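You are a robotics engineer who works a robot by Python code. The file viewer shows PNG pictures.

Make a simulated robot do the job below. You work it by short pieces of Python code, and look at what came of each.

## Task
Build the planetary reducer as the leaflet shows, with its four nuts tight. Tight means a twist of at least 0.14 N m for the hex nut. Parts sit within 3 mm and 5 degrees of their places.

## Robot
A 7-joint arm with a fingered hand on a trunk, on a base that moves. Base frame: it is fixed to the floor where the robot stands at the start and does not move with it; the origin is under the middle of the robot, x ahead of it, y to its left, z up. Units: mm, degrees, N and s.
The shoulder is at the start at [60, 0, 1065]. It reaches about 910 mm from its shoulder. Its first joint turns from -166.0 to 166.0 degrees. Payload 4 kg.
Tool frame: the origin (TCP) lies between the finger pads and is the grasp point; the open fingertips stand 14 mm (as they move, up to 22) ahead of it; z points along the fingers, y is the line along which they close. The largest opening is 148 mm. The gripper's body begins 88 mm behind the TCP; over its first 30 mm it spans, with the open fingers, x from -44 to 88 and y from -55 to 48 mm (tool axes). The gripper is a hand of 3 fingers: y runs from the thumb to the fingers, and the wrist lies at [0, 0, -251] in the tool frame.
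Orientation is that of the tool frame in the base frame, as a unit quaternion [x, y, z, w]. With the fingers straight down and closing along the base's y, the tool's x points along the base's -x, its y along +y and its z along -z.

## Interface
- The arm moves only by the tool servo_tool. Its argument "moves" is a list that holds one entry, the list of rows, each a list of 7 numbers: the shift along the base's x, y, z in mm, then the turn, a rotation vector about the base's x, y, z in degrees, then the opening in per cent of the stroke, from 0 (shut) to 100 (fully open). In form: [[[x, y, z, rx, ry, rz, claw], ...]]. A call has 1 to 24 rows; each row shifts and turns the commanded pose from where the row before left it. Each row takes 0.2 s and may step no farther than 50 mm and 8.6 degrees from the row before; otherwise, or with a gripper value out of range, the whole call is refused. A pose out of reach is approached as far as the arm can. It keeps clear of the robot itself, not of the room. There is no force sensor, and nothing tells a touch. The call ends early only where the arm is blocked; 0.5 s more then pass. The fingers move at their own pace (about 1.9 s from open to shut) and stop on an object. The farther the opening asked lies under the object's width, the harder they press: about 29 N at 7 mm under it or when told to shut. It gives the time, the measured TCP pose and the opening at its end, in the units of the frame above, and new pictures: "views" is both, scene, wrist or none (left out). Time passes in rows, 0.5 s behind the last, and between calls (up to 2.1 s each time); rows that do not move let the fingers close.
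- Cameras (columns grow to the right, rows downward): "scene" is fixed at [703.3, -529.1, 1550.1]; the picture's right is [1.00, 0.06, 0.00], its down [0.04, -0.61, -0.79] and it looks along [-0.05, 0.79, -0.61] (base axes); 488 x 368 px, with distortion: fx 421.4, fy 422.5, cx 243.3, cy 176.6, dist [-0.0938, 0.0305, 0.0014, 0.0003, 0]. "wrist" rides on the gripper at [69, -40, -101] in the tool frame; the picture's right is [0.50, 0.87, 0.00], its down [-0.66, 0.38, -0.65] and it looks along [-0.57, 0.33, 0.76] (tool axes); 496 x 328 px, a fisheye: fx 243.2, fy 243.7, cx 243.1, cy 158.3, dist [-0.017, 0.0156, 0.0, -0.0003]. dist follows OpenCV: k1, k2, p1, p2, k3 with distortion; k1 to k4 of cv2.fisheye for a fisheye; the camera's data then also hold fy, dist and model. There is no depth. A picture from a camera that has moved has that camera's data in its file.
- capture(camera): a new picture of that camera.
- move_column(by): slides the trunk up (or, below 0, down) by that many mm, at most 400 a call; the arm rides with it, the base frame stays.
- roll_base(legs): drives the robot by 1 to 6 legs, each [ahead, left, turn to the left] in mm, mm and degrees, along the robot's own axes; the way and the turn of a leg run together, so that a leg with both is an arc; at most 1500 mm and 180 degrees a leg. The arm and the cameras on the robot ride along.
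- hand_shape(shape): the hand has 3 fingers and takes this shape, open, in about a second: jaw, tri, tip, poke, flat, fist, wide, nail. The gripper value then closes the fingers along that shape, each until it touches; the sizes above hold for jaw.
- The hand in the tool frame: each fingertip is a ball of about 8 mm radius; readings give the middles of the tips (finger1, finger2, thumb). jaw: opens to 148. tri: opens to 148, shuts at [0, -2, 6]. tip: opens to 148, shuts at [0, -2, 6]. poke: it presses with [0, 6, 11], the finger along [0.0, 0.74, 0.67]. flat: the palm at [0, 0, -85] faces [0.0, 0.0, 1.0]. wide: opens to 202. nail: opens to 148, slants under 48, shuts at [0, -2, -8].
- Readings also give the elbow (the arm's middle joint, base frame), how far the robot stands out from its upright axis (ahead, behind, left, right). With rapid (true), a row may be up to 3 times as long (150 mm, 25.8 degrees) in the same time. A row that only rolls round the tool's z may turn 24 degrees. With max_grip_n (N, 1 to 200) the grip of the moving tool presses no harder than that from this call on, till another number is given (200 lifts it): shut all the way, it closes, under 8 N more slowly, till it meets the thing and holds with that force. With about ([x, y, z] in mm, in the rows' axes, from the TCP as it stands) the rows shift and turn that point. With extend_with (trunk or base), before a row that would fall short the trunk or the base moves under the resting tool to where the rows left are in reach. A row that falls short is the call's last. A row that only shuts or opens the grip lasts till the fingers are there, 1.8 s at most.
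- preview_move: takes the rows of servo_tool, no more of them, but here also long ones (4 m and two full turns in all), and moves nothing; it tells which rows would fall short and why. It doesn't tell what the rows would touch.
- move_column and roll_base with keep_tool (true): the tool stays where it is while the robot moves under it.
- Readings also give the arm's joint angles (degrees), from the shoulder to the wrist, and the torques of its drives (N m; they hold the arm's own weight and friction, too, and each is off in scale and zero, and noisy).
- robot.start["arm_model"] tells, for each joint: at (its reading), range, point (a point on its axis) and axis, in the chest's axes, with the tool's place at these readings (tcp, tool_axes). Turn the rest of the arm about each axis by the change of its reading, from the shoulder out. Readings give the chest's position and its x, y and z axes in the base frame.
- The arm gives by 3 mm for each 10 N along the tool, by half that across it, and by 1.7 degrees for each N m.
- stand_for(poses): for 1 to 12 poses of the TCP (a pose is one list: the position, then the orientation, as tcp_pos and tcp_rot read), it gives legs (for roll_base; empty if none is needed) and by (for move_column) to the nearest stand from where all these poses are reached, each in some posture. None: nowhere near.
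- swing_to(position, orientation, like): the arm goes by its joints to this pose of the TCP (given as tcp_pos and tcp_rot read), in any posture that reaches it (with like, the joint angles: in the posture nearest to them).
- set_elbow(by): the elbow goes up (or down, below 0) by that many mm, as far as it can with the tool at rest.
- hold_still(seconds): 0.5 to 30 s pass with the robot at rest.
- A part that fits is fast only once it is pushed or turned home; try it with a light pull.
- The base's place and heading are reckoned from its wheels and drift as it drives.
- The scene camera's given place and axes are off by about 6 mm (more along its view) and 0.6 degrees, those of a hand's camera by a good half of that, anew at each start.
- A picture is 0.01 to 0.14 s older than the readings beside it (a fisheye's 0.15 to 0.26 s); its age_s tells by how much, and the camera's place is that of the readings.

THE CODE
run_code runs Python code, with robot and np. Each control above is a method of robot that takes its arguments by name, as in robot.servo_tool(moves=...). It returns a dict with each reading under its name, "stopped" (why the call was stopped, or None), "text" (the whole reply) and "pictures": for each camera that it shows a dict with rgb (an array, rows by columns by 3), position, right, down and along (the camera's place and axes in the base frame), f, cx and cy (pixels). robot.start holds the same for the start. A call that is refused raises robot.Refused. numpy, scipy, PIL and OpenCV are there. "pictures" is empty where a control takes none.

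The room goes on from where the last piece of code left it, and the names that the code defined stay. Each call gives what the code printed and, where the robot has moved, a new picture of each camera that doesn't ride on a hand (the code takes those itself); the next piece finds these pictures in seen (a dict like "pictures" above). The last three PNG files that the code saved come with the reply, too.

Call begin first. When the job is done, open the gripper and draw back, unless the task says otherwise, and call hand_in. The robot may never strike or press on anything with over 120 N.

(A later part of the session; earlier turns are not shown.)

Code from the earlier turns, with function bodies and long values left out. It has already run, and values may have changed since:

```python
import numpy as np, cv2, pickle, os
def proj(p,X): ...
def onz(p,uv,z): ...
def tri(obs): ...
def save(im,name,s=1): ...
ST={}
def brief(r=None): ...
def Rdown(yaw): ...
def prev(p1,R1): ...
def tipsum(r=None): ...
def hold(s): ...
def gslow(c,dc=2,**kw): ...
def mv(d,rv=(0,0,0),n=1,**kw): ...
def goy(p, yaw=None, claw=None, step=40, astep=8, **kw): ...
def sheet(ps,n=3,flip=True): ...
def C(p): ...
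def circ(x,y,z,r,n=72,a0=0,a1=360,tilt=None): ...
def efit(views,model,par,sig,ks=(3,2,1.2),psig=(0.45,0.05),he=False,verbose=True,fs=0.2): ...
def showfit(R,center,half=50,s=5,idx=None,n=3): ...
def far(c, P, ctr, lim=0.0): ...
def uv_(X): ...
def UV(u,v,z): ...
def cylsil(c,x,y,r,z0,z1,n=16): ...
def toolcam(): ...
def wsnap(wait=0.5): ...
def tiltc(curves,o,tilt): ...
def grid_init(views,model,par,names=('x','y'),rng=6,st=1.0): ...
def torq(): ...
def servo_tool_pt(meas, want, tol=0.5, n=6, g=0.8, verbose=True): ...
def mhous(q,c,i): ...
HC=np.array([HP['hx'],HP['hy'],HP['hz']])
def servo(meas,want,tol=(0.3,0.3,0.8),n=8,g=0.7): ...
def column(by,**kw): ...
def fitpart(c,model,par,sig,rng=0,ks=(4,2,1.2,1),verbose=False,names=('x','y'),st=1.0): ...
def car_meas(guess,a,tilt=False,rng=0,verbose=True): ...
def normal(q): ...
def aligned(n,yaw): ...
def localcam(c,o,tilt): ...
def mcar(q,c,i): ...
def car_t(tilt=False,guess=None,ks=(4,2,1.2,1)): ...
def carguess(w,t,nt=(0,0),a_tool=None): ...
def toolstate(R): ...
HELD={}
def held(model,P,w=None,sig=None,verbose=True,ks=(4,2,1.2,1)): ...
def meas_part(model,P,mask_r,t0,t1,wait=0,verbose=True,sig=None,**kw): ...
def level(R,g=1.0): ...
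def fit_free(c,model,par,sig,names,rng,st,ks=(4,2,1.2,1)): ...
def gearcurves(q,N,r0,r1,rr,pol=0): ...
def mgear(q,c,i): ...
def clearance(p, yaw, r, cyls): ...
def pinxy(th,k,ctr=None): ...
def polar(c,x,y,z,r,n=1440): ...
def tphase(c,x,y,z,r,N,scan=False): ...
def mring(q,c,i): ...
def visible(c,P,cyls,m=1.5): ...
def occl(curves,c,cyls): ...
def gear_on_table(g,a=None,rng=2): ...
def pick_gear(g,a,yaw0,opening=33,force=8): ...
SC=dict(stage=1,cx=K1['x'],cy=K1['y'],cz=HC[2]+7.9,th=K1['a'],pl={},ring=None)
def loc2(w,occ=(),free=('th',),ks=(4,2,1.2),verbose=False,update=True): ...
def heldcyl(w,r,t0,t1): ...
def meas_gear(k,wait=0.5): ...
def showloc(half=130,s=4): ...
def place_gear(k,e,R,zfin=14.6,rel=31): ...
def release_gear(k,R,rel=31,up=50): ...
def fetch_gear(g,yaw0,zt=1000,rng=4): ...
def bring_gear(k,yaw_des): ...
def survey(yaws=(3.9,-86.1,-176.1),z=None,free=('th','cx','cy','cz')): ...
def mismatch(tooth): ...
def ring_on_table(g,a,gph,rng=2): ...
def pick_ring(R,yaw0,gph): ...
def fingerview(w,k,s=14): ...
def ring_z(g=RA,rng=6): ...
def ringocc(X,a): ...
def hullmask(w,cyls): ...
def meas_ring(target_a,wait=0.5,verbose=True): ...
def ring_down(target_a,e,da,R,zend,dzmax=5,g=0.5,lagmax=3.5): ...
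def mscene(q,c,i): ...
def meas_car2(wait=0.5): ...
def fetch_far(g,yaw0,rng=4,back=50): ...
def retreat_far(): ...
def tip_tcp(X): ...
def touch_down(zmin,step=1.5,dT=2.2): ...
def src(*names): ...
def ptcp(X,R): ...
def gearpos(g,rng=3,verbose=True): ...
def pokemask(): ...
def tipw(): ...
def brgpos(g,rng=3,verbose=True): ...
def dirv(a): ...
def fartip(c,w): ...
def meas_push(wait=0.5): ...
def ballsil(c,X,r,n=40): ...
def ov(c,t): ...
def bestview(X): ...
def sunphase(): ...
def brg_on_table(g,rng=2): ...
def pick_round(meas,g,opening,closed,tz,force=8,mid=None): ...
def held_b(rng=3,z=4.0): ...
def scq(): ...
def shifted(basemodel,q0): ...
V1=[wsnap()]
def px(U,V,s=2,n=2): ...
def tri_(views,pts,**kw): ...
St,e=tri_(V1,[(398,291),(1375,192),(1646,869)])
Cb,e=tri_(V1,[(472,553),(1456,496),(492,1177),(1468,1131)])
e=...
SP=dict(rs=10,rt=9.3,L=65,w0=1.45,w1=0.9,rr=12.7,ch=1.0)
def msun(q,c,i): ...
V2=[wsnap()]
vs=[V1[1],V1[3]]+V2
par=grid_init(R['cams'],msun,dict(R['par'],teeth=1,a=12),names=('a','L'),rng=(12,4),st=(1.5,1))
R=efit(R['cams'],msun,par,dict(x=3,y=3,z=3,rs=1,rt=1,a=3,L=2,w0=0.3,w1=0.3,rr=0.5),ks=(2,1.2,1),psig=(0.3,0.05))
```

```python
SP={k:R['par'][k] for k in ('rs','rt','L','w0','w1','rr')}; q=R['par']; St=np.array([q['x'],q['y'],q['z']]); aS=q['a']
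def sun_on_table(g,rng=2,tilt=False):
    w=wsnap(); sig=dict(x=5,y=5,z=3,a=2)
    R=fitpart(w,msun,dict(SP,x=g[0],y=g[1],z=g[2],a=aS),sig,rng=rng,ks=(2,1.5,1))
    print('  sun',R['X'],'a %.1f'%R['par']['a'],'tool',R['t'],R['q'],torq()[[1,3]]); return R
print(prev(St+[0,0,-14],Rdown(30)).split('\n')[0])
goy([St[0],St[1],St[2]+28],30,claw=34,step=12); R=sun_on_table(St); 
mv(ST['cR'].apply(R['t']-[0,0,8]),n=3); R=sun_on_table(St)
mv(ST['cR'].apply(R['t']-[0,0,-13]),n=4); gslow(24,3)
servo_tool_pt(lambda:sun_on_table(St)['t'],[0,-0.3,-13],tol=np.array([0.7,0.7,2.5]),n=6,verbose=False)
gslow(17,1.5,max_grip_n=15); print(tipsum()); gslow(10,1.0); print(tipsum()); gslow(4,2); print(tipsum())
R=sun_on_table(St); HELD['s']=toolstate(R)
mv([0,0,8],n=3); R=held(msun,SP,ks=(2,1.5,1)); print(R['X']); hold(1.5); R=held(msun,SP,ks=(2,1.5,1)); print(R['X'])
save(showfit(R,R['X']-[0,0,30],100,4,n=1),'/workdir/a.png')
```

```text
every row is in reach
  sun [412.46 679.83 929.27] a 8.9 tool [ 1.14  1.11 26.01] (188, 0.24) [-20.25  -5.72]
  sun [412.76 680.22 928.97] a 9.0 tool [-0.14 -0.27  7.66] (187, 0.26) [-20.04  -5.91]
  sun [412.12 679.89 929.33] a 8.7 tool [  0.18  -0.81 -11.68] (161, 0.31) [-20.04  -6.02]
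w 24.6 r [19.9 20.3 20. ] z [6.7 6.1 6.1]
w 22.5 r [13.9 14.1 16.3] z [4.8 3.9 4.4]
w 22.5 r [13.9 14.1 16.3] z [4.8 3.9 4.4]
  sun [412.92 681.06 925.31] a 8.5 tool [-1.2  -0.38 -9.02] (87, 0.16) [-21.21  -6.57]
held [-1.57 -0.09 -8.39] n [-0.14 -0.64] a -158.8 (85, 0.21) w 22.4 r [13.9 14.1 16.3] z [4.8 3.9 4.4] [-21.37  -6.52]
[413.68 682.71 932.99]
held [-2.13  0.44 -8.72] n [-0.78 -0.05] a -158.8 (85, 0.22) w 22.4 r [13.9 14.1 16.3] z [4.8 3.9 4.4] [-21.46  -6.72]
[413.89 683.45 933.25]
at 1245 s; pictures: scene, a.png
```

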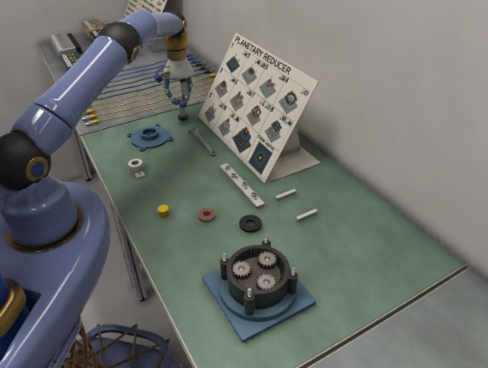

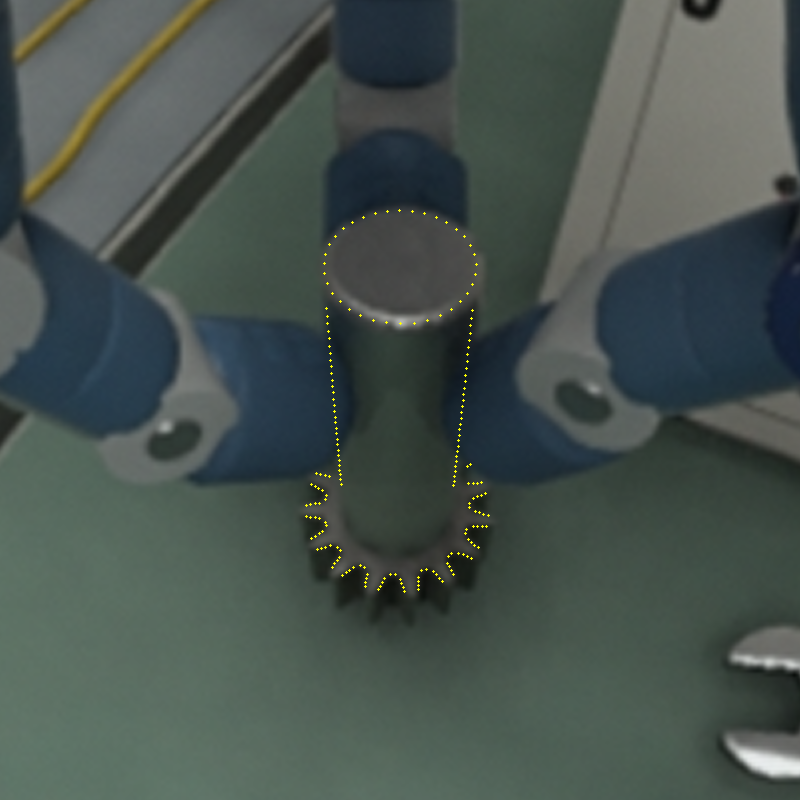

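```python
def unmask_top(w,t,r):
    c=toolcam(); P,_=circ(t[0],t[1],t[2],r+1.5,24); uv=proj(c,P); m=np.zeros((328,496),np.uint8); cv2.fillConvexPoly(m,uv.round().astype(np.int32),1)
    w=dict(w); w['mask']=w['mask']&~(m>0); return w
def held_sun(w=None,verbose=True):
    w=wsnap() if w is None else w
    return held(msun,SP,w=unmask_top(w,HELD['s'][0],9.4),sig=dict(x=3,y=3,z=2,a=4,tx=4,ty=4),ks=(2,1.5,1),verbose=verbose)
HELD['s']=(np.array([-0.3,0,-11.]),np.zeros(2),HELD['s'][2])
R=held_sun()
goy(ST['cp']+[0,0,35],step=10); goy(UV(660,290,1020),step=15); R=held_sun()
goy(UV(600,0,1050),15,step=25,astep=4); goy([HC[0],HC[1],1050],9.1,step=25,astep=4); brief()
goy([HC[0],HC[1],1015],step=12); R=held_sun()
def meas_sun(wait=0.5):
    w=wsnap(wait); g=carguess(w,*HELD['s']); 
    wm=hullmask(w,[(g['x'],g['y'],10,g['z']-64,g['z']),(g['x'],g['y'],17.5,g['z']-79,g['z']-63)])
    c=loc2(wm,update=False); c['mask']=w['mask']; R=held_sun(c,False); q=R['par']
    n=normal(q); bot=R['X']-n*(SP['L']+15); ctr=np.r_[np.mean(list(SC['gc'].values()),0),SC['cz']]; e=bot-ctr; da=(q['a']-11.7+12)%24-12
    print('t%.1f sun bottom'%ST['r']['clock'],e,'da %.1f tilt %.1f %.1f'%(da,q['tx'],q['ty']),'tool',R['t'],R['q'],c['nfit'],'T',torq()[[1,3]],'lag',ST['p']-ST['cp'])
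    return e,da,R
e,da,R=meas_sun()
save(np.hstack([showloc(130,3.5),showfit(R,HC+[0,0,60],130,3.5,n=1)]),'/workdir/a.png')
```

```text
held [ -1.04  -0.66 -10.58] n [-0.38 -0.71] a -158.9 (121, 0.25) w 22.4 r [13.9 14.1 16.3] z [4.8 3.9 4.4] [-21.52  -6.64]
held [ -0.9   -0.3  -10.51] n [-0.12 -0.21] a -160.0 (118, 0.2) w 22.8 r [14.5 14.4 16.3] z [4.3 3.3 4.4] [-17.08  -6.85]
t 1255.9 p [696.4, 5.3, 1048.0] q [-0.079, 0.997, 0.0, -0.003] w 22.2 J [95.2, 22.5, 5.6, 93.2, -2.3, 64.7, -105.4] stop None
held [ -0.52  -0.28 -10.34] n [0.16 0.35] a -159.1 (115, 0.17) w 22.2 r [14.1 13.1 16.3] z [3.8 3.4 4.4] [-14.17  -6.71]
t1257.9 sun bottom [ 1.49  1.82 37.35] da 0.1 tilt -0.2 0.0 tool [ -0.55  -0.27 -10.3 ] (115, 0.18) (939, 0.14) T [-14.13  -6.68] lag [ 0.32  2.57 -1.5 ]
at 1258 s; pictures: scene, a.png
```

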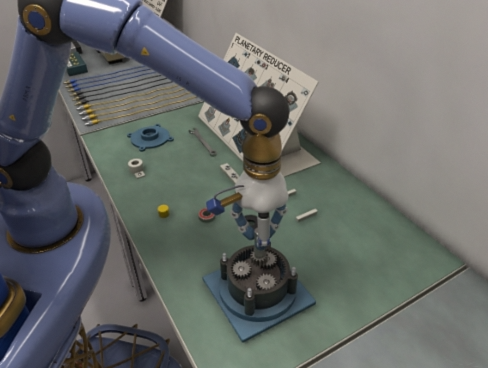

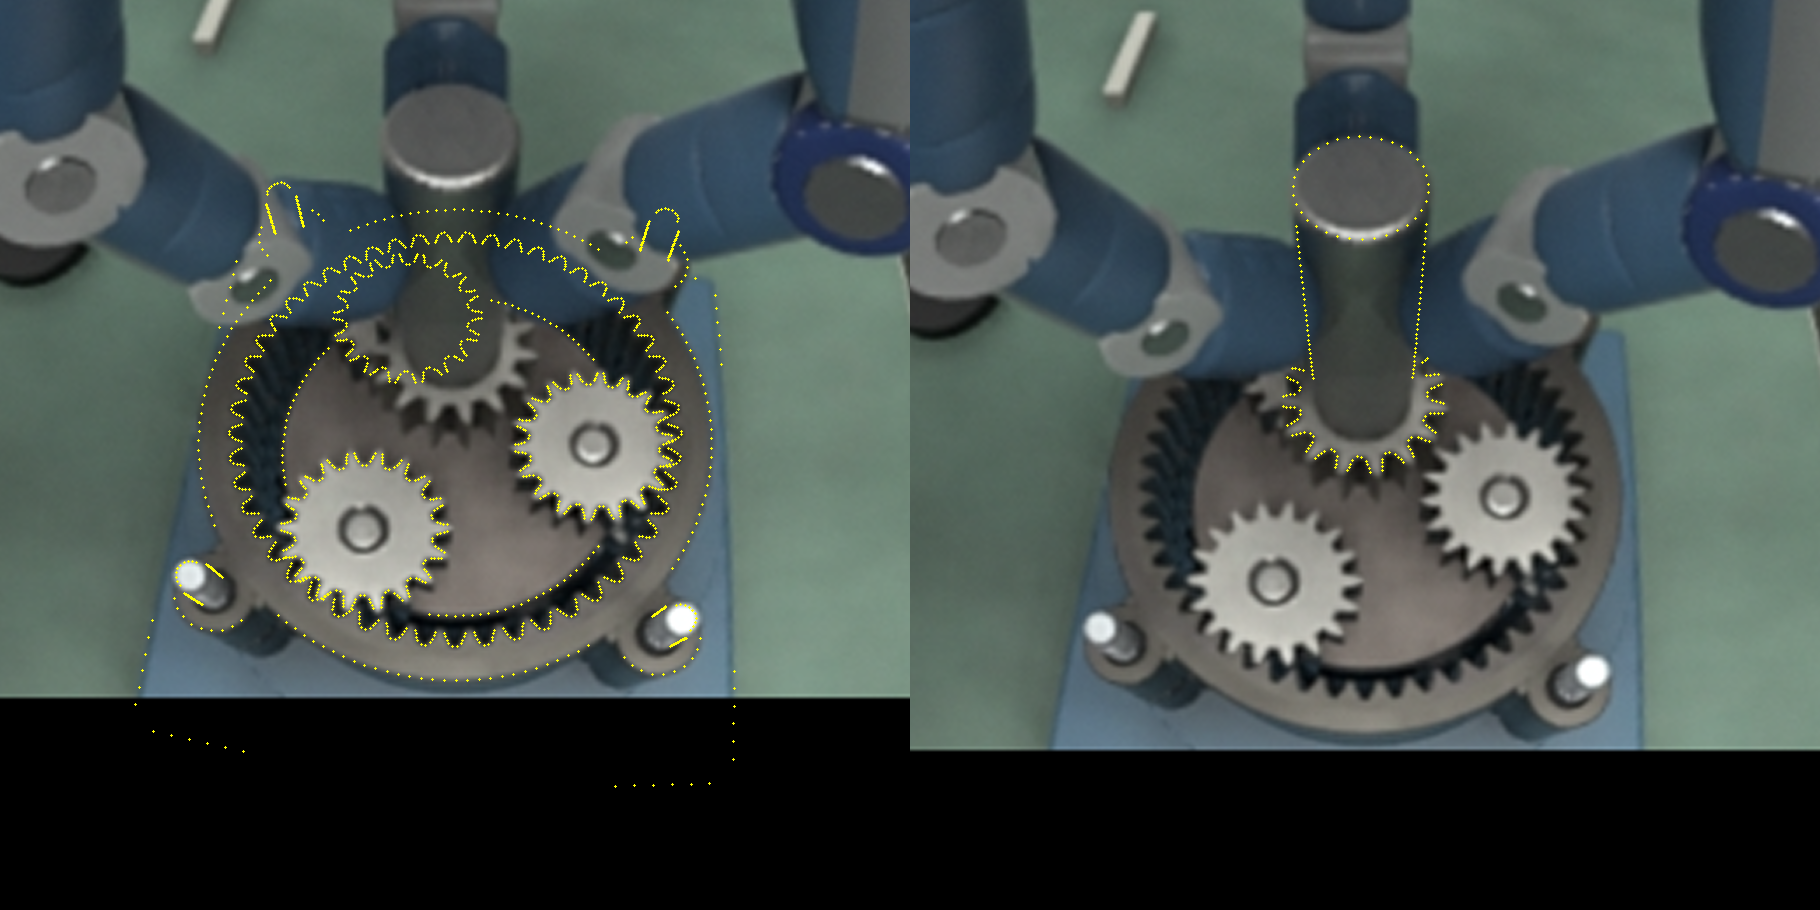

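```python
mv([-e[0],-e[1],18-e[2]],n=4)
for i in range(6):
    e,da,R=meas_sun()
    if np.hypot(e[0],e[1])<0.5 and abs(da)<1.0: break
    mv([-0.55*e[0],-0.55*e[1],0.3*(17-e[2])],[0,0,-0.6*da])
tz0=R['t'][2]
for i in range(9):
    dz=max(-3,0.0-e[2])
    if dz>-0.7: break
    mv([-0.4*e[0],-0.4*e[1],dz],n=2); e,da,R=meas_sun()
    if (ST['p']-ST['cp'])[2]>2.8 or R['t'][2]<tz0-2: print('resting'); break
save(R['cams'][0]['rgb'][::-1,::-1].copy(),'/workdir/a.png',2.5)
```

```text
t1259.5 sun bottom [ 0.81 -0.53 17.41] da 0.3 tilt -0.2 0.0 tool [ -0.51  -0.26 -10.31] (119, 0.18) (831, 0.13) T [-14.53  -6.44] lag [ 1.71  0.49 -0.95]
t1260.3 sun bottom [ 0.81 -0.45 17.36] da 0.4 tilt -0.2 0.0 tool [ -0.55  -0.23 -10.25] (119, 0.2) (835, 0.12) T [-14.31  -6.61] lag [ 2.15  0.2  -0.83]
t1261.3 sun bottom [ 0.02 -0.61 17.44] da 0.3 tilt -0.2 0.0 tool [ -0.6   -0.22 -10.2 ] (122, 0.2) (817, 0.15) T [-14.2   -6.57] lag [ 1.3   2.06 -1.02]
t1262.3 sun bottom [-0.62  0.65 17.19] da -1.0 tilt 1.1 1.1 tool [-1.3  -0.93 -9.88] (122, 0.2) (813, 0.13) T [-14.45  -6.56] lag [ 1.51  1.72 -0.89]
t1263.3 sun bottom [-0.41  0.63 17.02] da -0.6 tilt 1.1 1.2 tool [-1.37 -0.85 -9.78] (122, 0.2) (826, 0.14) T [-14.3   -6.41] lag [ 1.37  1.98 -0.83]
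t1264.3 sun bottom [ 0.04  0.82 17.92] da 1.7 tilt 1.5 0.5 tool [-0.71 -1.05 -9.61] (120, 0.22) (834, 0.14) T [-14.38  -6.52] lag [1.44 1.02 0.97]
t1265.9 sun bottom [-0.16 -0.57 14.69] da 0.9 tilt 1.6 0.3 tool [-0.45 -1.17 -9.96] (118, 0.19) (787, 0.12) T [-14.5   -6.48] lag [2.28 0.9  0.85]
t1267.4 sun bottom [ 0.38 -0.45 12.56] da 0.4 tilt 1.3 0.3 tool [ -0.42  -1.14 -10.24] (117, 0.22) (790, 0.12) T [-14.3   -6.46] lag [2.12 0.17 0.05]
t1268.6 sun bottom [ 0.68 -0.13  9.5 ] da -0.0 tilt 1.7 0.3 tool [ -0.42  -1.23 -10.2 ] (120, 0.21) (779, 0.13) T [-14.52  -6.57] lag [ 1.97 -0.51  0.45]
t1270.0 sun bottom [ 0.47 -0.2   6.05] da -0.1 tilt 1.6 -0.0 tool [ -0.21  -1.17 -10.45] (117, 0.16) (768, 0.14) T [-14.56  -6.38] lag [ 3.04 -0.26 -0.45]
t1271.4 sun bottom [ 0.42 -0.05  2.32] da -0.1 tilt 1.8 -0.2 tool [ -0.07  -1.13 -10.54] (116, 0.2) (772, 0.13) T [-14.71  -6.62] lag [ 2.33  0.66 -0.85]
t1272.8 sun bottom [0.21 0.   0.39] da -0.5 tilt 1.4 -0.4 tool [ -0.24  -0.75 -10.48] (118, 0.25) (746, 0.13) T [-14.19  -6.19] lag [1.9  0.34 0.06]
at 1273 s; pictures: scene, a.png
```

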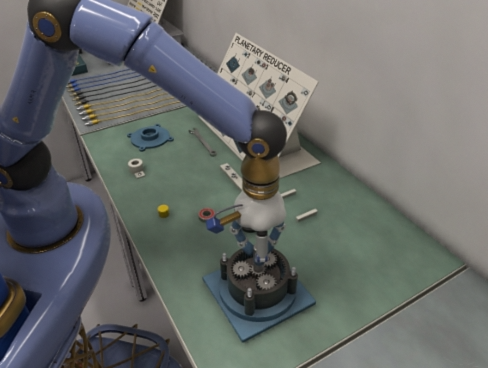

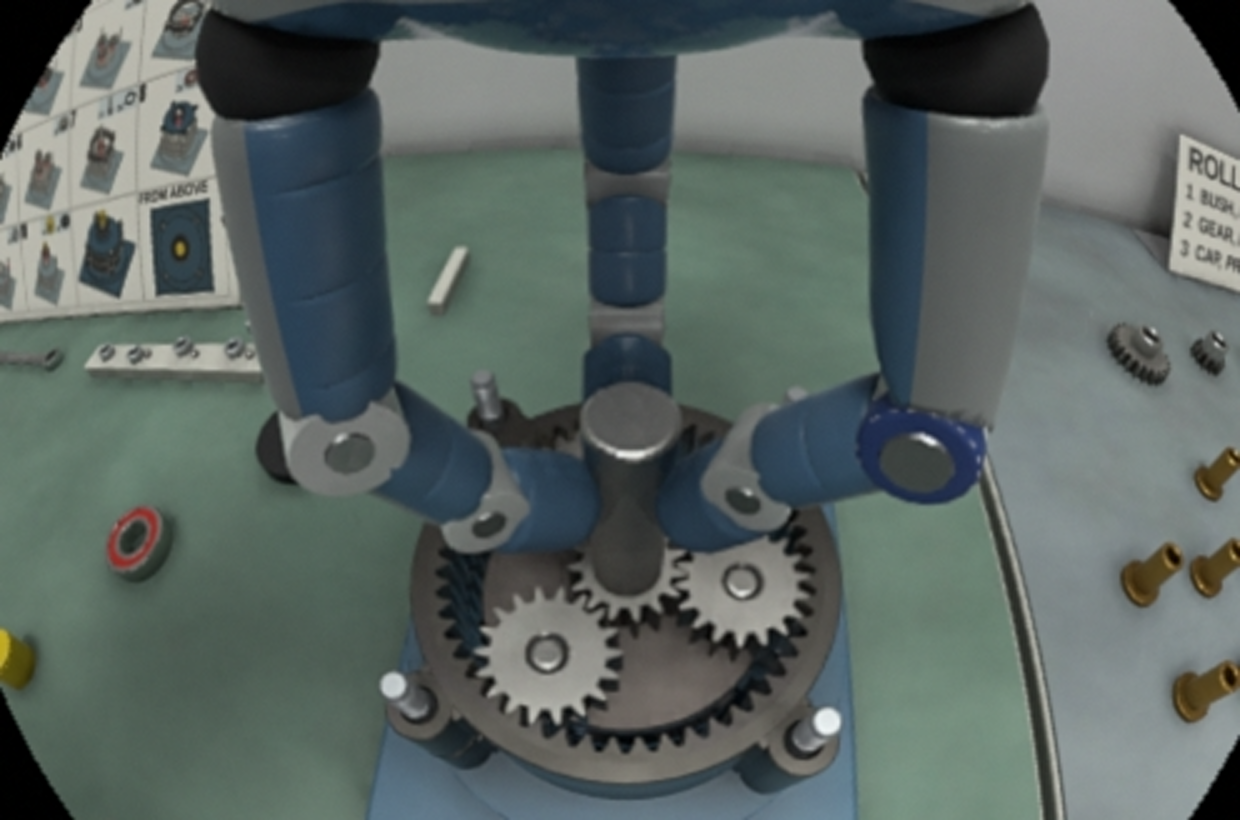

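```python
mv([-0.3,0.5,-1.0],n=2); e,da,R=meas_sun()
ST['claw']=12; gslow(30,1.5); mv([0,0,40],n=5)
goy([HC[0],HC[1],1020],claw=90,step=10)
vs=[]
for y in (3.9,-86.1,-176.1):
    goy(None,y); vs.append(wsnap())
SUNOCC=[(HC[0],HC[1],10.5,HC[2]+45,HC[2]+109),(HC[0],HC[1],15,HC[2]+30,HC[2]+45)]
cs=[loc2(v,occ=SUNOCC,free=('th','cx','cy')) for v in vs]; print([c['nfit'] for c in cs],SC['cx']-HC[0],SC['cy']-HC[1],SC['th'],SC['pl'])
R=efit(cs,msun,dict(SP,x=HC[0],y=HC[1],z=HC[2]+108.9,a=11.7,tx=0,ty=0),dict(x=2,y=2,z=2,a=3,tx=2,ty=2),psig=None,ks=(2,1.2,1)); q=R['par']; SUN=np.array([q['x'],q['y'],q['z']]); print(SUN-HC)
save(showfit(R,HC+[0,0,65],100,3.3,n=3),'/workdir/a.png')
```

```text
t1274.2 sun bottom [ 0.28 -0.06 -0.25] da -0.1 tilt 0.1 -0.3 tool [ -0.37  -0.07 -10.31] (117, 0.18) (757, 0.14) T [-13.62  -5.73] lag [2.1  1.14 0.46]
[(1323, 0.15), (1302, 0.15), (1356, 0.16)] 0.4413995046409127 0.08775150842908364 -60.24731475764885 {0: np.float64(10.643944490977706), 1: np.float64(10.405024311807926), 2: np.float64(9.780235227646926)}
x=693.22(0.05) y=5.38(0.06) z=988.99(0.08) a=11.36(0.12) tx=0.09(0.07) ty=-0.12(0.06)
 n/med: 183/0.20 187/0.22 182/0.19
[ -0.06  -0.55 110.02]
at 1287 s; pictures: scene, a.png
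```

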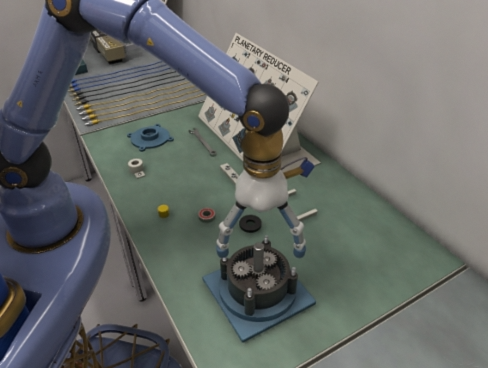

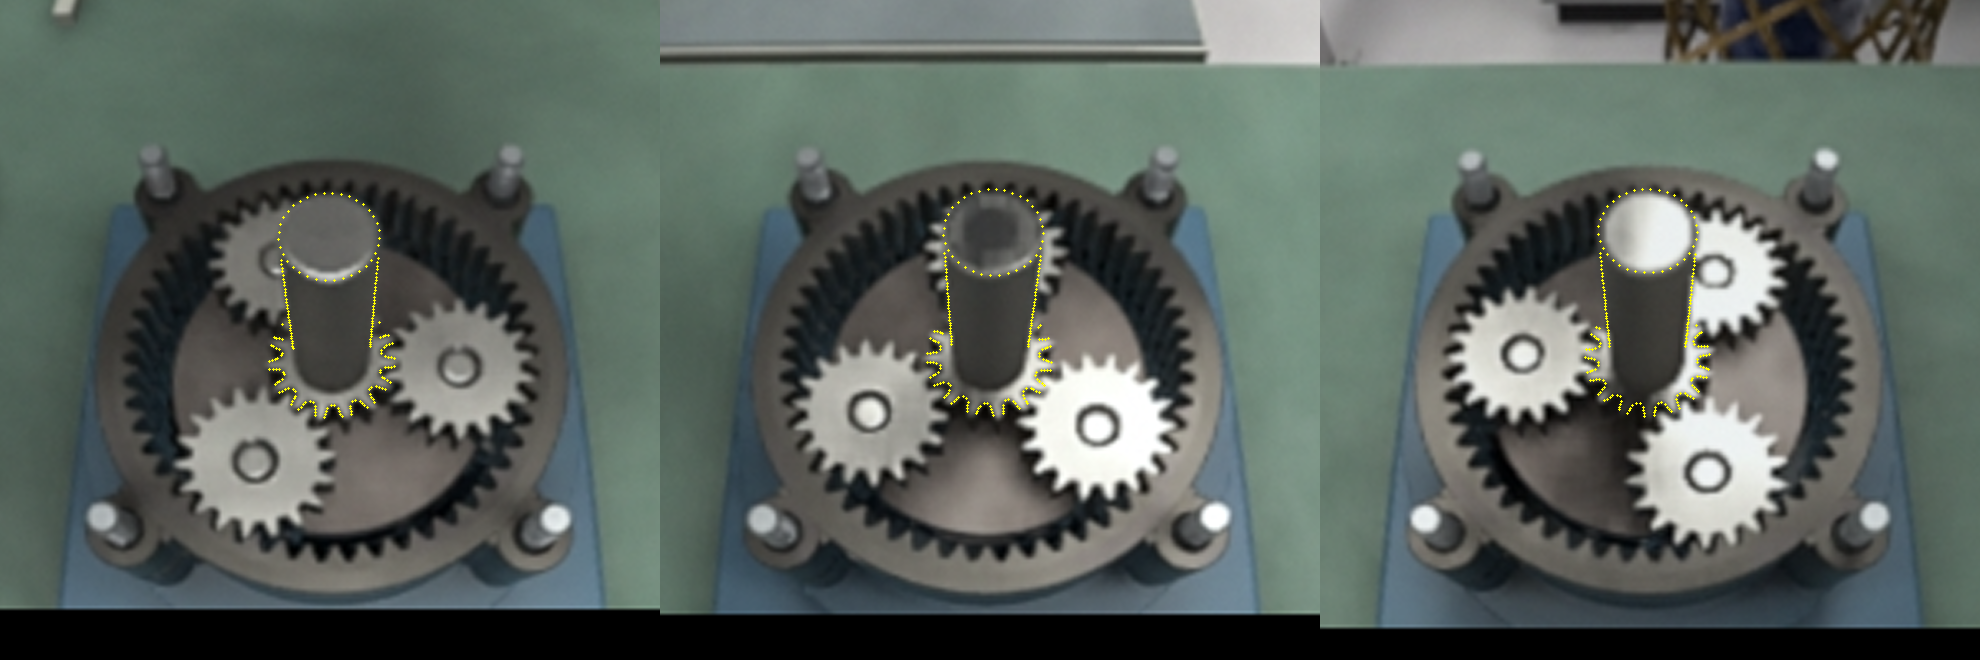

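```python
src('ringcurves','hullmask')
CP=dict(bo=27,bi=21.3,hb=16,dp=12,rc=12.5,Rr=60.6,Rl=68.04,rh=4.87,rl=9.1)
def mcov(q,c,i):
    o=np.array([q['x'],q['y'],q['z']]); tl=(q.get('tx',0),q.get('ty',0)); lc=localcam(c,o,tl)
    out=[circ(0,0,0,q['bo'],60),circ(0,0,0,q['bi'],50)]
    boss=[(0,0,q['bo'],-q['hb']+0.3,0)]
    if q.get('floor',1):
        P,T=circ(0,0,-q['dp'],q['rc'],30); cp=lc['position']; s=P+(cp-P)*(q['dp']/(cp[2]+q['dp'])); out.append((P,T,0,np.hypot(s[:,0],s[:,1])<q['bi']-1.5))
    P,T=circ(0,0,-q['hb'],q['Rr'],140); an=np.degrees(np.arctan2(P[:,1],P[:,0])); keep=abs((an-q['a']+45)%90-45)>11
    out.append((P,T,0,keep&visible(lc,P,boss)&far(lc,P,(0,0),-0.3)))
    for k in range(4):
        b=q['a']+90*k; x,y=q['Rl']*dirv(b)[:2]
        P,T=circ(x,y,-q['hb'],q['rh'],20); out.append((P,T,0,visible(lc,P,boss)))
        P,T=circ(x,y,-q['hb'],q['rl'],20,b-100,b+100); out.append((P,T,0,visible(lc,P,boss)&far(lc,P,(x,y),-0.3)))
    return tiltc(out,o,tl)
R=efit(V1,mcov,dict(CP,x=Cb[0],y=Cb[1],z=Cb[2],a=83.3),dict(x=2,y=2,z=2,a=2,bo=2,bi=1,hb=2,dp=2,rc=2,Rr=1,rh=0.5,rl=0.5),ks=(4,2,1.2,1),psig=(0.7,0.08))
CV=R['par']; CP={k:CV[k] for k in CP}
save(showfit(R,Cb-[0,0,10],90,4,idx=(1,2,3),n=3)[:,:1990],'/workdir/a.png')
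```

```text
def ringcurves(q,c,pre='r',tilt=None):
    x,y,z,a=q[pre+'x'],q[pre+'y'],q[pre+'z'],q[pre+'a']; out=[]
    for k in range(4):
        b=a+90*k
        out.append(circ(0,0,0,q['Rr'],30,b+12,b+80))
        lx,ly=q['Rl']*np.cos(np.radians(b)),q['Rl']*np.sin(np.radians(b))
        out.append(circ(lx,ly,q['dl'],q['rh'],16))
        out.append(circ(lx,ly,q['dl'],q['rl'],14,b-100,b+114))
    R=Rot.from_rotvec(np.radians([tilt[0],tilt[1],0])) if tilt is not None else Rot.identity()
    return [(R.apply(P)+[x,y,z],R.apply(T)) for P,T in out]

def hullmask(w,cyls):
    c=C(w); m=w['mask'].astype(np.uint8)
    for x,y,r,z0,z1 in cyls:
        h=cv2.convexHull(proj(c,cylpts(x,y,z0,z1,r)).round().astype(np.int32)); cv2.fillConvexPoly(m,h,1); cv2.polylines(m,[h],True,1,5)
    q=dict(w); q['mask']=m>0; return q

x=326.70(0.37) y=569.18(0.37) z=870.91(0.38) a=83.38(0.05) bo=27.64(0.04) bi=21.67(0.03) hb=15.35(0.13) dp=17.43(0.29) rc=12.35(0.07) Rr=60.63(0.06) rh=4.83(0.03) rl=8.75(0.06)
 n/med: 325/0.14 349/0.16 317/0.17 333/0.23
at 1287 s; pictures: a.png
```

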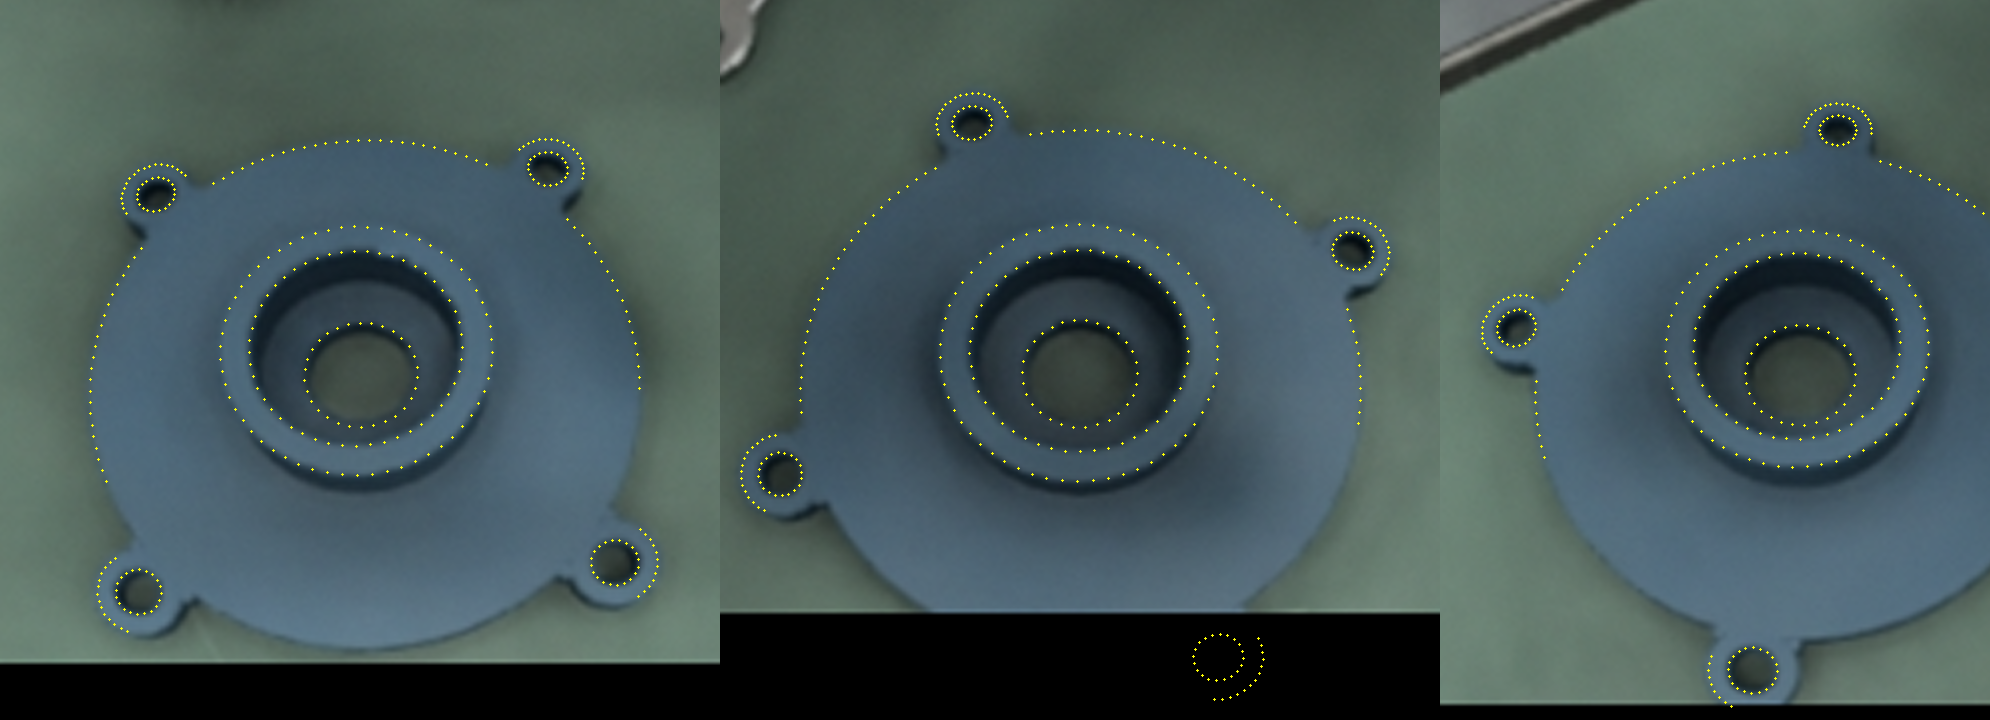

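```python
Cv=np.array([CV['x'],CV['y'],CV['z']]); aC=CV['a']
def cov_on_table(g,rng=2):
    w=wsnap(); R=fitpart(w,mcov,dict(CP,x=g[0],y=g[1],z=g[2],a=aC),dict(x=5,y=5,z=3,a=2),rng=rng,ks=(3,1.5,1))
    print('  cover',R['X'],'a %.2f'%R['par']['a'],'tool',R['t'],R['q'],torq()[[1,3]]); return R
goy([HC[0],HC[1],1050],-90,step=25); goy(UV(590,0,1040),8.4,step=35); goy([Cv[0],Cv[1],980],8.4,claw=48,step=35); goy([Cv[0],Cv[1],Cv[2]+28],step=20); brief()
R=cov_on_table(Cv,3); Cv=R['X'].copy(); gslow(44,2); mv(ST['cR'].apply(R['t']-[0,0,8]),n=4)
servo_tool_pt(lambda:cov_on_table(Cv)['t'],[0,0,1.6],tol=np.array([0.9,0.9,0.7]),n=4,verbose=False)
gslow(37,1.5,max_grip_n=22); print(tipsum()); gslow(28,1.5); print(tipsum())
R=cov_on_table(Cv,3); HELD['s']=toolstate(R)
mv([0,0,8],n=3); R=held(mcov,CP,ks=(3,1.5,1)); print(R['X']); hold(1.5); R=held(mcov,CP,ks=(2,1.5,1)); print(R['X'])
save(showfit(R,R['X']-[0,0,10],170,3,n=1),'/workdir/a.png')
```

```text
t 1296.4 p [327.8, 571.7, 898.8] q [-0.071, 0.997, 0.0, -0.001] w 71.4 J [17.1, 41.7, 19.3, 92.9, -17.0, 48.2, -6.7] stop None
  cover [325.63 569.25 872.11] a 83.44 tool [ 2.07 -2.65 26.58] (311, 0.26) [-16.14  -5.23]
  cover [326.14 569.95 871.81] a 83.38 tool [-0.57  1.37  8.89] (282, 0.3) [-16.11  -5.12]
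  cover [325.75 569.44 872.18] a 83.39 tool [-0.46  1.23  2.6 ] (268, 0.34) [-15.99  -5.08]
  cover [326.47 570.06 871.08] a 83.35 tool [-0.42  0.18  1.54] (277, 0.34) [-16.01  -4.98]
w 54.6 r [36.1 35.5 35.5] z [5.7 5.7 6.3]
w 51.3 r [32.5 33.2 33.1] z [5.8 5.5 5.4]
  cover [326.37 569.17 872.18] a 83.47 tool [-0.49  0.09  0.88] (236, 0.32) [-16.95  -5.62]
held [-0.44  0.27  1.22] n [0.07 0.07] a 104.7 (238, 0.29) w 51.1 r [32.5 33.2 33.1] z [5.8 5.5 5.4] [-19.73  -7.26]
[326.93 569.44 879.54]
held [-0.41  0.27  1.24] n [0.11 0.14] a 104.7 (243, 0.29) w 51.1 r [32.5 33.2 33.1] z [5.8 5.5 5.4] [-19.76  -7.09]
[326.63 569.29 879.6 ]
at 1308 s; pictures: scene, a.png
```

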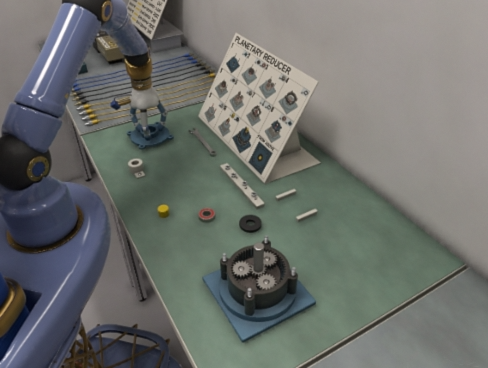

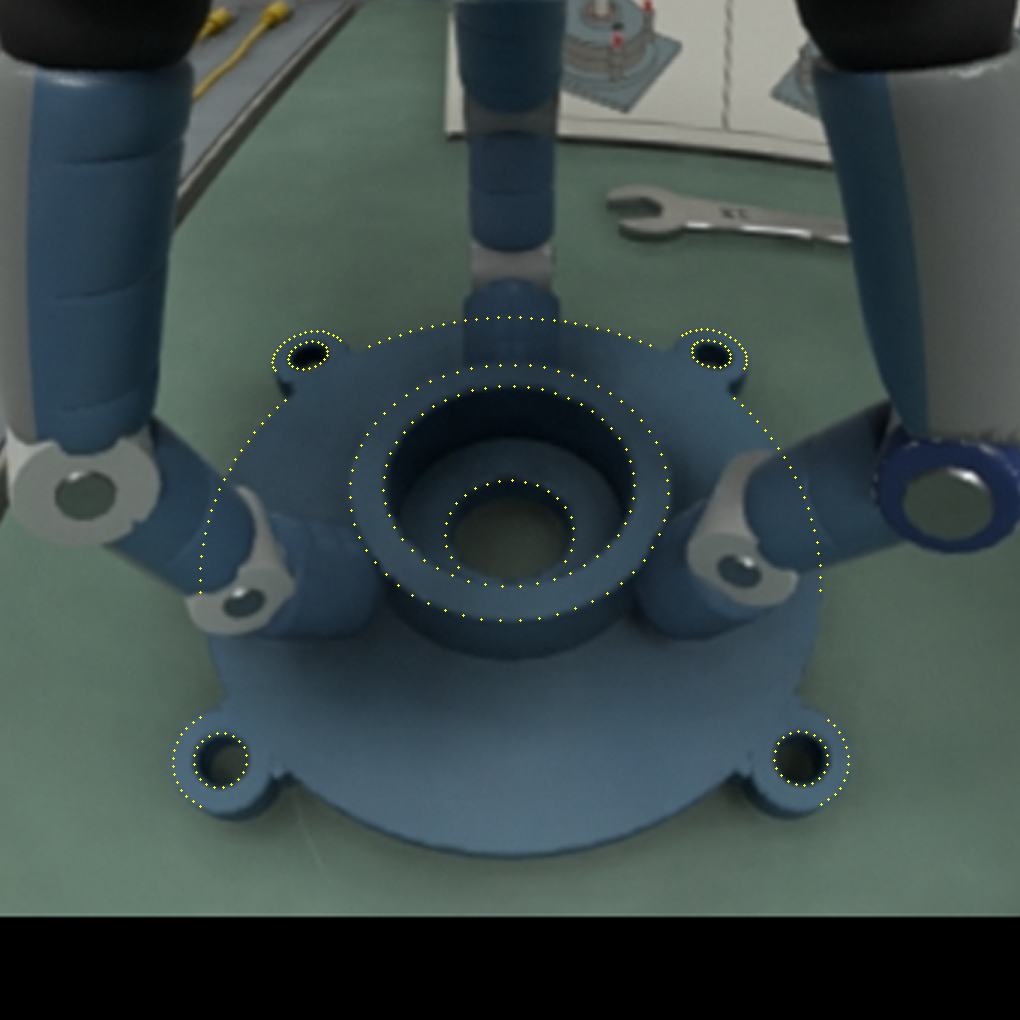

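```python
R=fitpart(R['cams'][0],mcov,R['par'],dict(x=2,y=2,z=2,a=2,tx=2,ty=2,bo=.5,bi=.5,hb=.5,dp=2,rc=.5,Rr=.3,rh=0.3,rl=0.3),ks=(2,1.2,1),verbose=True); CP={k:R['par'][k] for k in CP}; HELD['s']=toolstate(R)
goy(ST['cp']+[0,0,60],step=10); goy(UV(590,200,1050),step=15); goy(UV(590,-100,1060),5,step=20,astep=4); goy([HC[0],HC[1],1055],3.7,step=20,astep=4); brief()
goy([HC[0],HC[1],HC[2]+142],step=10)
def covocc(X,a): return [(X[0],X[1],60.6,X[2]-22,X[2]-15),(X[0],X[1],27.7,X[2]-15,X[2])]+[(X[0]+68*np.cos(np.radians(a+90*k)),X[1]+68*np.sin(np.radians(a+90*k)),9,X[2]-22,X[2]-15) for k in range(4)]
def meas_cov(ta=78.8,wait=0.5):
    w=wsnap(wait); g=carguess(w,*HELD['s']); X=np.array([g['x'],g['y'],g['z']])
    wm=hullmask(w,covocc(X,g['a']))
    c=loc2(wm,occ=SUNOCC,update=False); c['mask']=w['mask']
    R=held(mcov,dict(CP,floor=0),w=c,verbose=False,ks=(2,1.2,1)); q=R['par']; e=R['X']-normal(q)*22-HC; da=(q['a']-ta+45)%90-45
    print('t%.1f cover bottom'%ST['r']['clock'],e,'da %.2f tilt %.1f %.1f'%(da,q['tx'],q['ty']),'tool',R['t'],R['q'],c['nfit'],c['dp'][:3],'T',torq()[[1,3]],'lag',ST['p']-ST['cp'])
    return e,da,R
e,da,R=meas_cov()
save(np.hstack([showloc(165,3),showfit(R,R['X'],165,3,n=1)]),'/workdir/a.png')
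```

```text
x=326.75(0.06) y=569.23(0.06) z=879.29(0.13) a=83.50(0.05) tx=0.12(0.09) ty=-0.16(0.08) bo=27.47(0.08) bi=21.50(0.05) hb=15.65(0.13) dp=16.61(0.21) rc=11.86(0.09) Rr=60.80(0.14) rh=4.61(0.04) rl=9.20(0.10)
 n/med: 241/0.16
  off by [ 2.42  2.07 -3.5 ]
t 1319.2 p [695.7, 8.0, 1051.5] q [-0.032, 0.999, 0.003, 0.0] w 51.1 J [85.9, 21.9, -6.3, 93.7, 2.8, 64.6, -104.2] stop None
  off by [-0.18  3.77 -2.67]
t1321.6 cover bottom [  1.28   3.69 114.91] da 1.74 tilt 0.5 -0.3 tool [-0.39 -0.13  1.89] (218, 0.22) (183, 0.22) [ 0.58  0.17 -0.1 ] T [-16.5  -8.4] lag [-0.08  3.67 -2.67]
at 1322 s; pictures: scene, a.png
```

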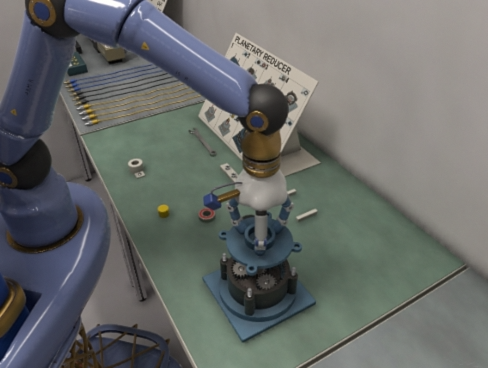

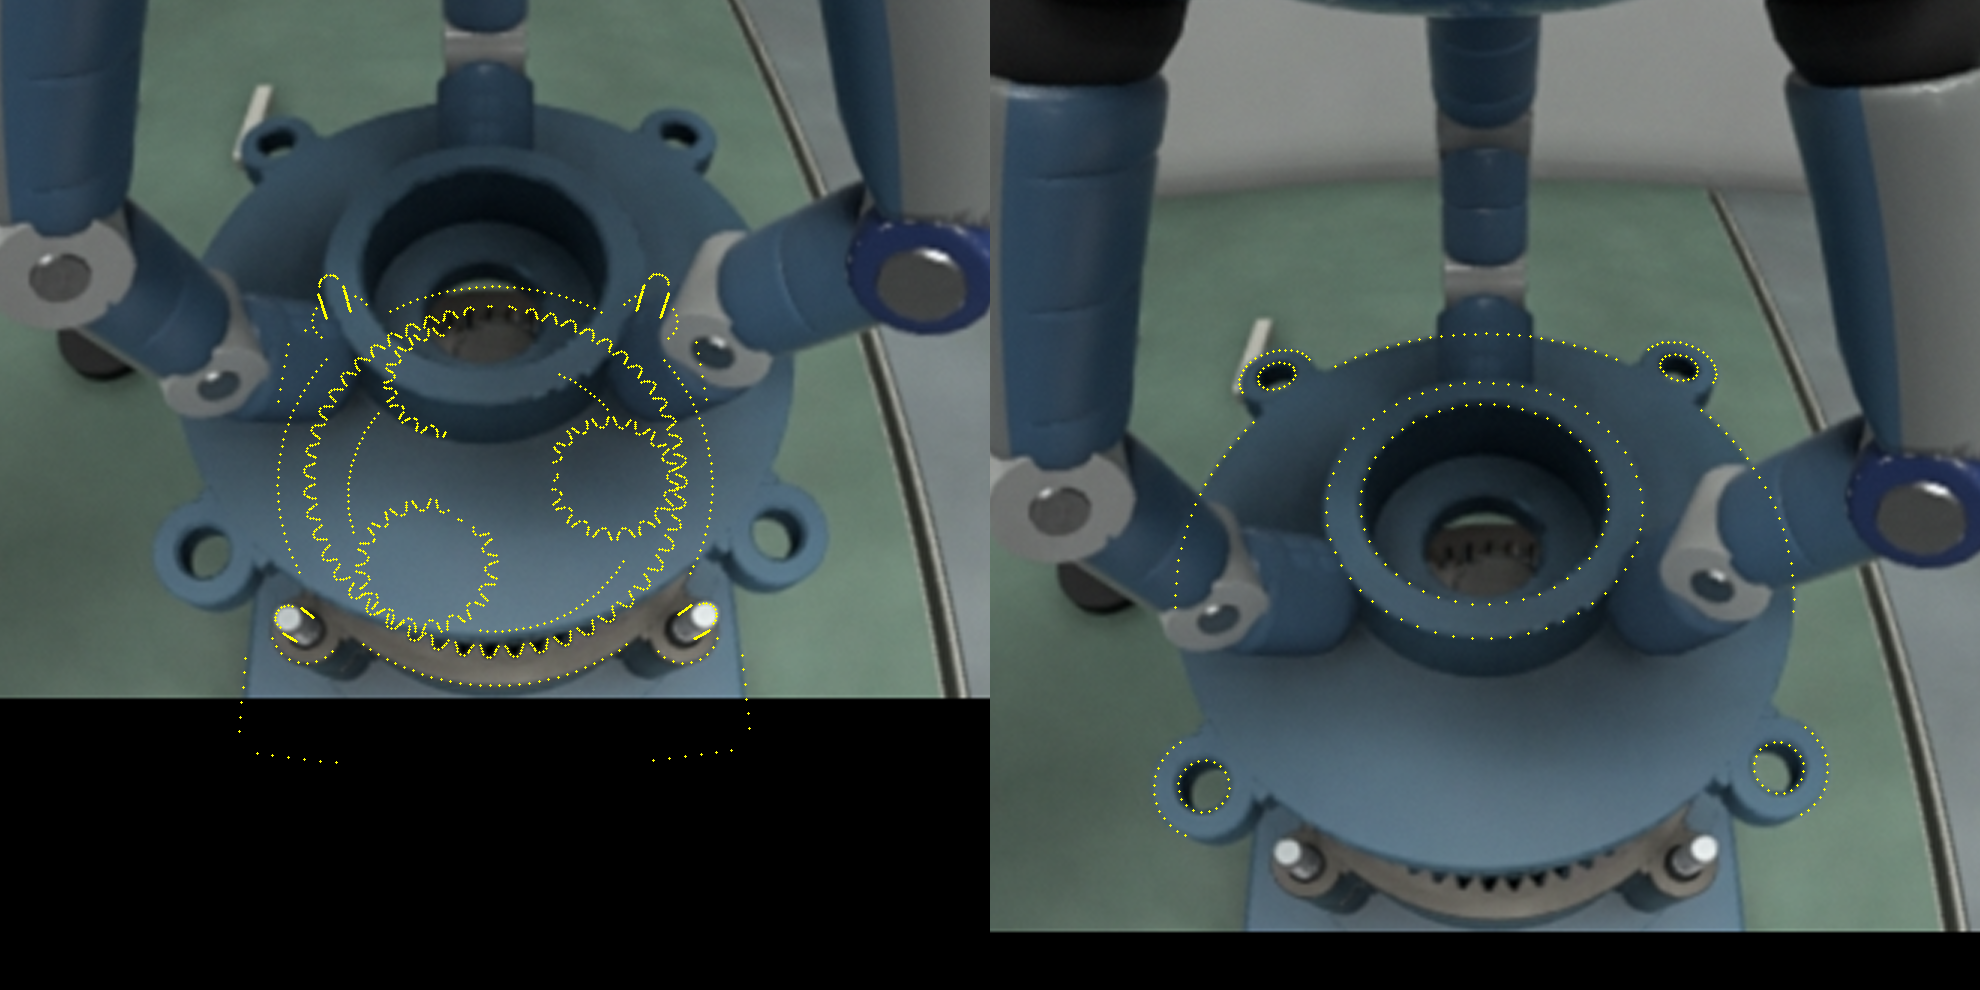

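```python
for i in range(5):
    if np.hypot(e[0],e[1])<0.8 and abs(da)<0.4: break
    g=0.9 if i==0 else 0.55
    mv([-g*e[0],-g*e[1],0.3*(114-e[2])],level(R,0.6 if i==0 else 0)+[0,0,-0.8*da],n=2); e,da,R=meas_cov()
def cov_down(e,da,R,zend,dzmax=5,g=0.5,dT=2.5):
    T0=torq()[1]
    for i in range(20):
        dz=max(-dzmax,zend-e[2])
        if dz>-0.7: break
        mv([-g*e[0],-g*e[1],dz],[0,0,-0.5*da],n=2 if dz>-6 else 3); e,da,R=meas_cov()
        if torq()[1]-T0>dT or R['q'][1]>0.4: print('blocked'); break
    return e,da,R
e,da,R=cov_down(e,da,R,100,5)
if e[2]<102: e,da,R=cov_down(e,da,R,71,10)
save(np.hstack([showloc(165,3),showfit(R,R['X'],165,3,n=1)]),'/workdir/a.png')
```

```text
t1322.7 cover bottom [  0.02  -0.36 115.55] da 0.38 tilt -0.1 -0.3 tool [-0.31 -0.09  1.81] (211, 0.22) (145, 0.24) [1.56 0.69 0.66] T [-16.99  -8.22] lag [-0.72  2.2  -3.4 ]
t1324.1 cover bottom [ -1.06  -1.95 110.83] da 0.35 tilt -0.1 -0.2 tool [-0.27 -0.15  1.82] (214, 0.21) (113, 0.14) [1.41 0.94 0.03] T [-16.63  -8.3 ] lag [-1.82  0.72 -1.9 ]
t1325.3 cover bottom [ -0.04  -0.06 104.94] da 0.43 tilt -0.2 -0.2 tool [-0.28 -0.17  1.9 ] (214, 0.26) (142, 0.25) [ 0.72  0.38 -0.24] T [-16.77  -8.24] lag [-0.55  2.34 -2.1 ]
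t1326.5 cover bottom [ -0.08   0.62 100.24] da -0.30 tilt -0.1 -0.3 tool [-0.39 -0.24  1.9 ] (215, 0.21) (144, 0.29) [ 0.43  0.72 -1.28] T [-16.71  -8.28] lag [-0.47  2.91 -1.56]
t1328.1 cover bottom [ 0.76  0.19 91.18] da -0.37 tilt -0.1 -0.4 tool [-0.37 -0.24  1.85] (218, 0.21) (140, 0.19) [ 0.19  0.13 -0.5 ] T [-16.95  -8.22] lag [ 0.19  3.82 -1.26]
t1329.6 cover bottom [-0.6  -0.66 81.98] da 0.21 tilt -0.1 -0.3 tool [-0.36 -0.22  1.85] (213, 0.17) (58, 0.14) [ 0.5  -0.24 -0.1 ] T [-16.81  -8.01] lag [-0.82  2.01 -1.76]
t1331.1 cover bottom [-1.73 -0.11 74.24] da 0.16 tilt -0.1 -0.3 tool [-0.29 -0.23  1.84] (210, 0.19) (22, 0.14) [-1.12  1.27  1.78] T [-17.01  -8.02] lag [-0.72  1.18 -1.06]
t1332.3 cover bottom [-0.54 -0.26 70.74] da -0.30 tilt -0.1 -0.2 tool [-0.25 -0.19  1.83] (207, 0.19) (27, 0.16) [0.46 0.31 2.64] T [-17.21  -7.78] lag [-2.29  2.03 -1.71]
at 1332 s; pictures: scene, a.png
```

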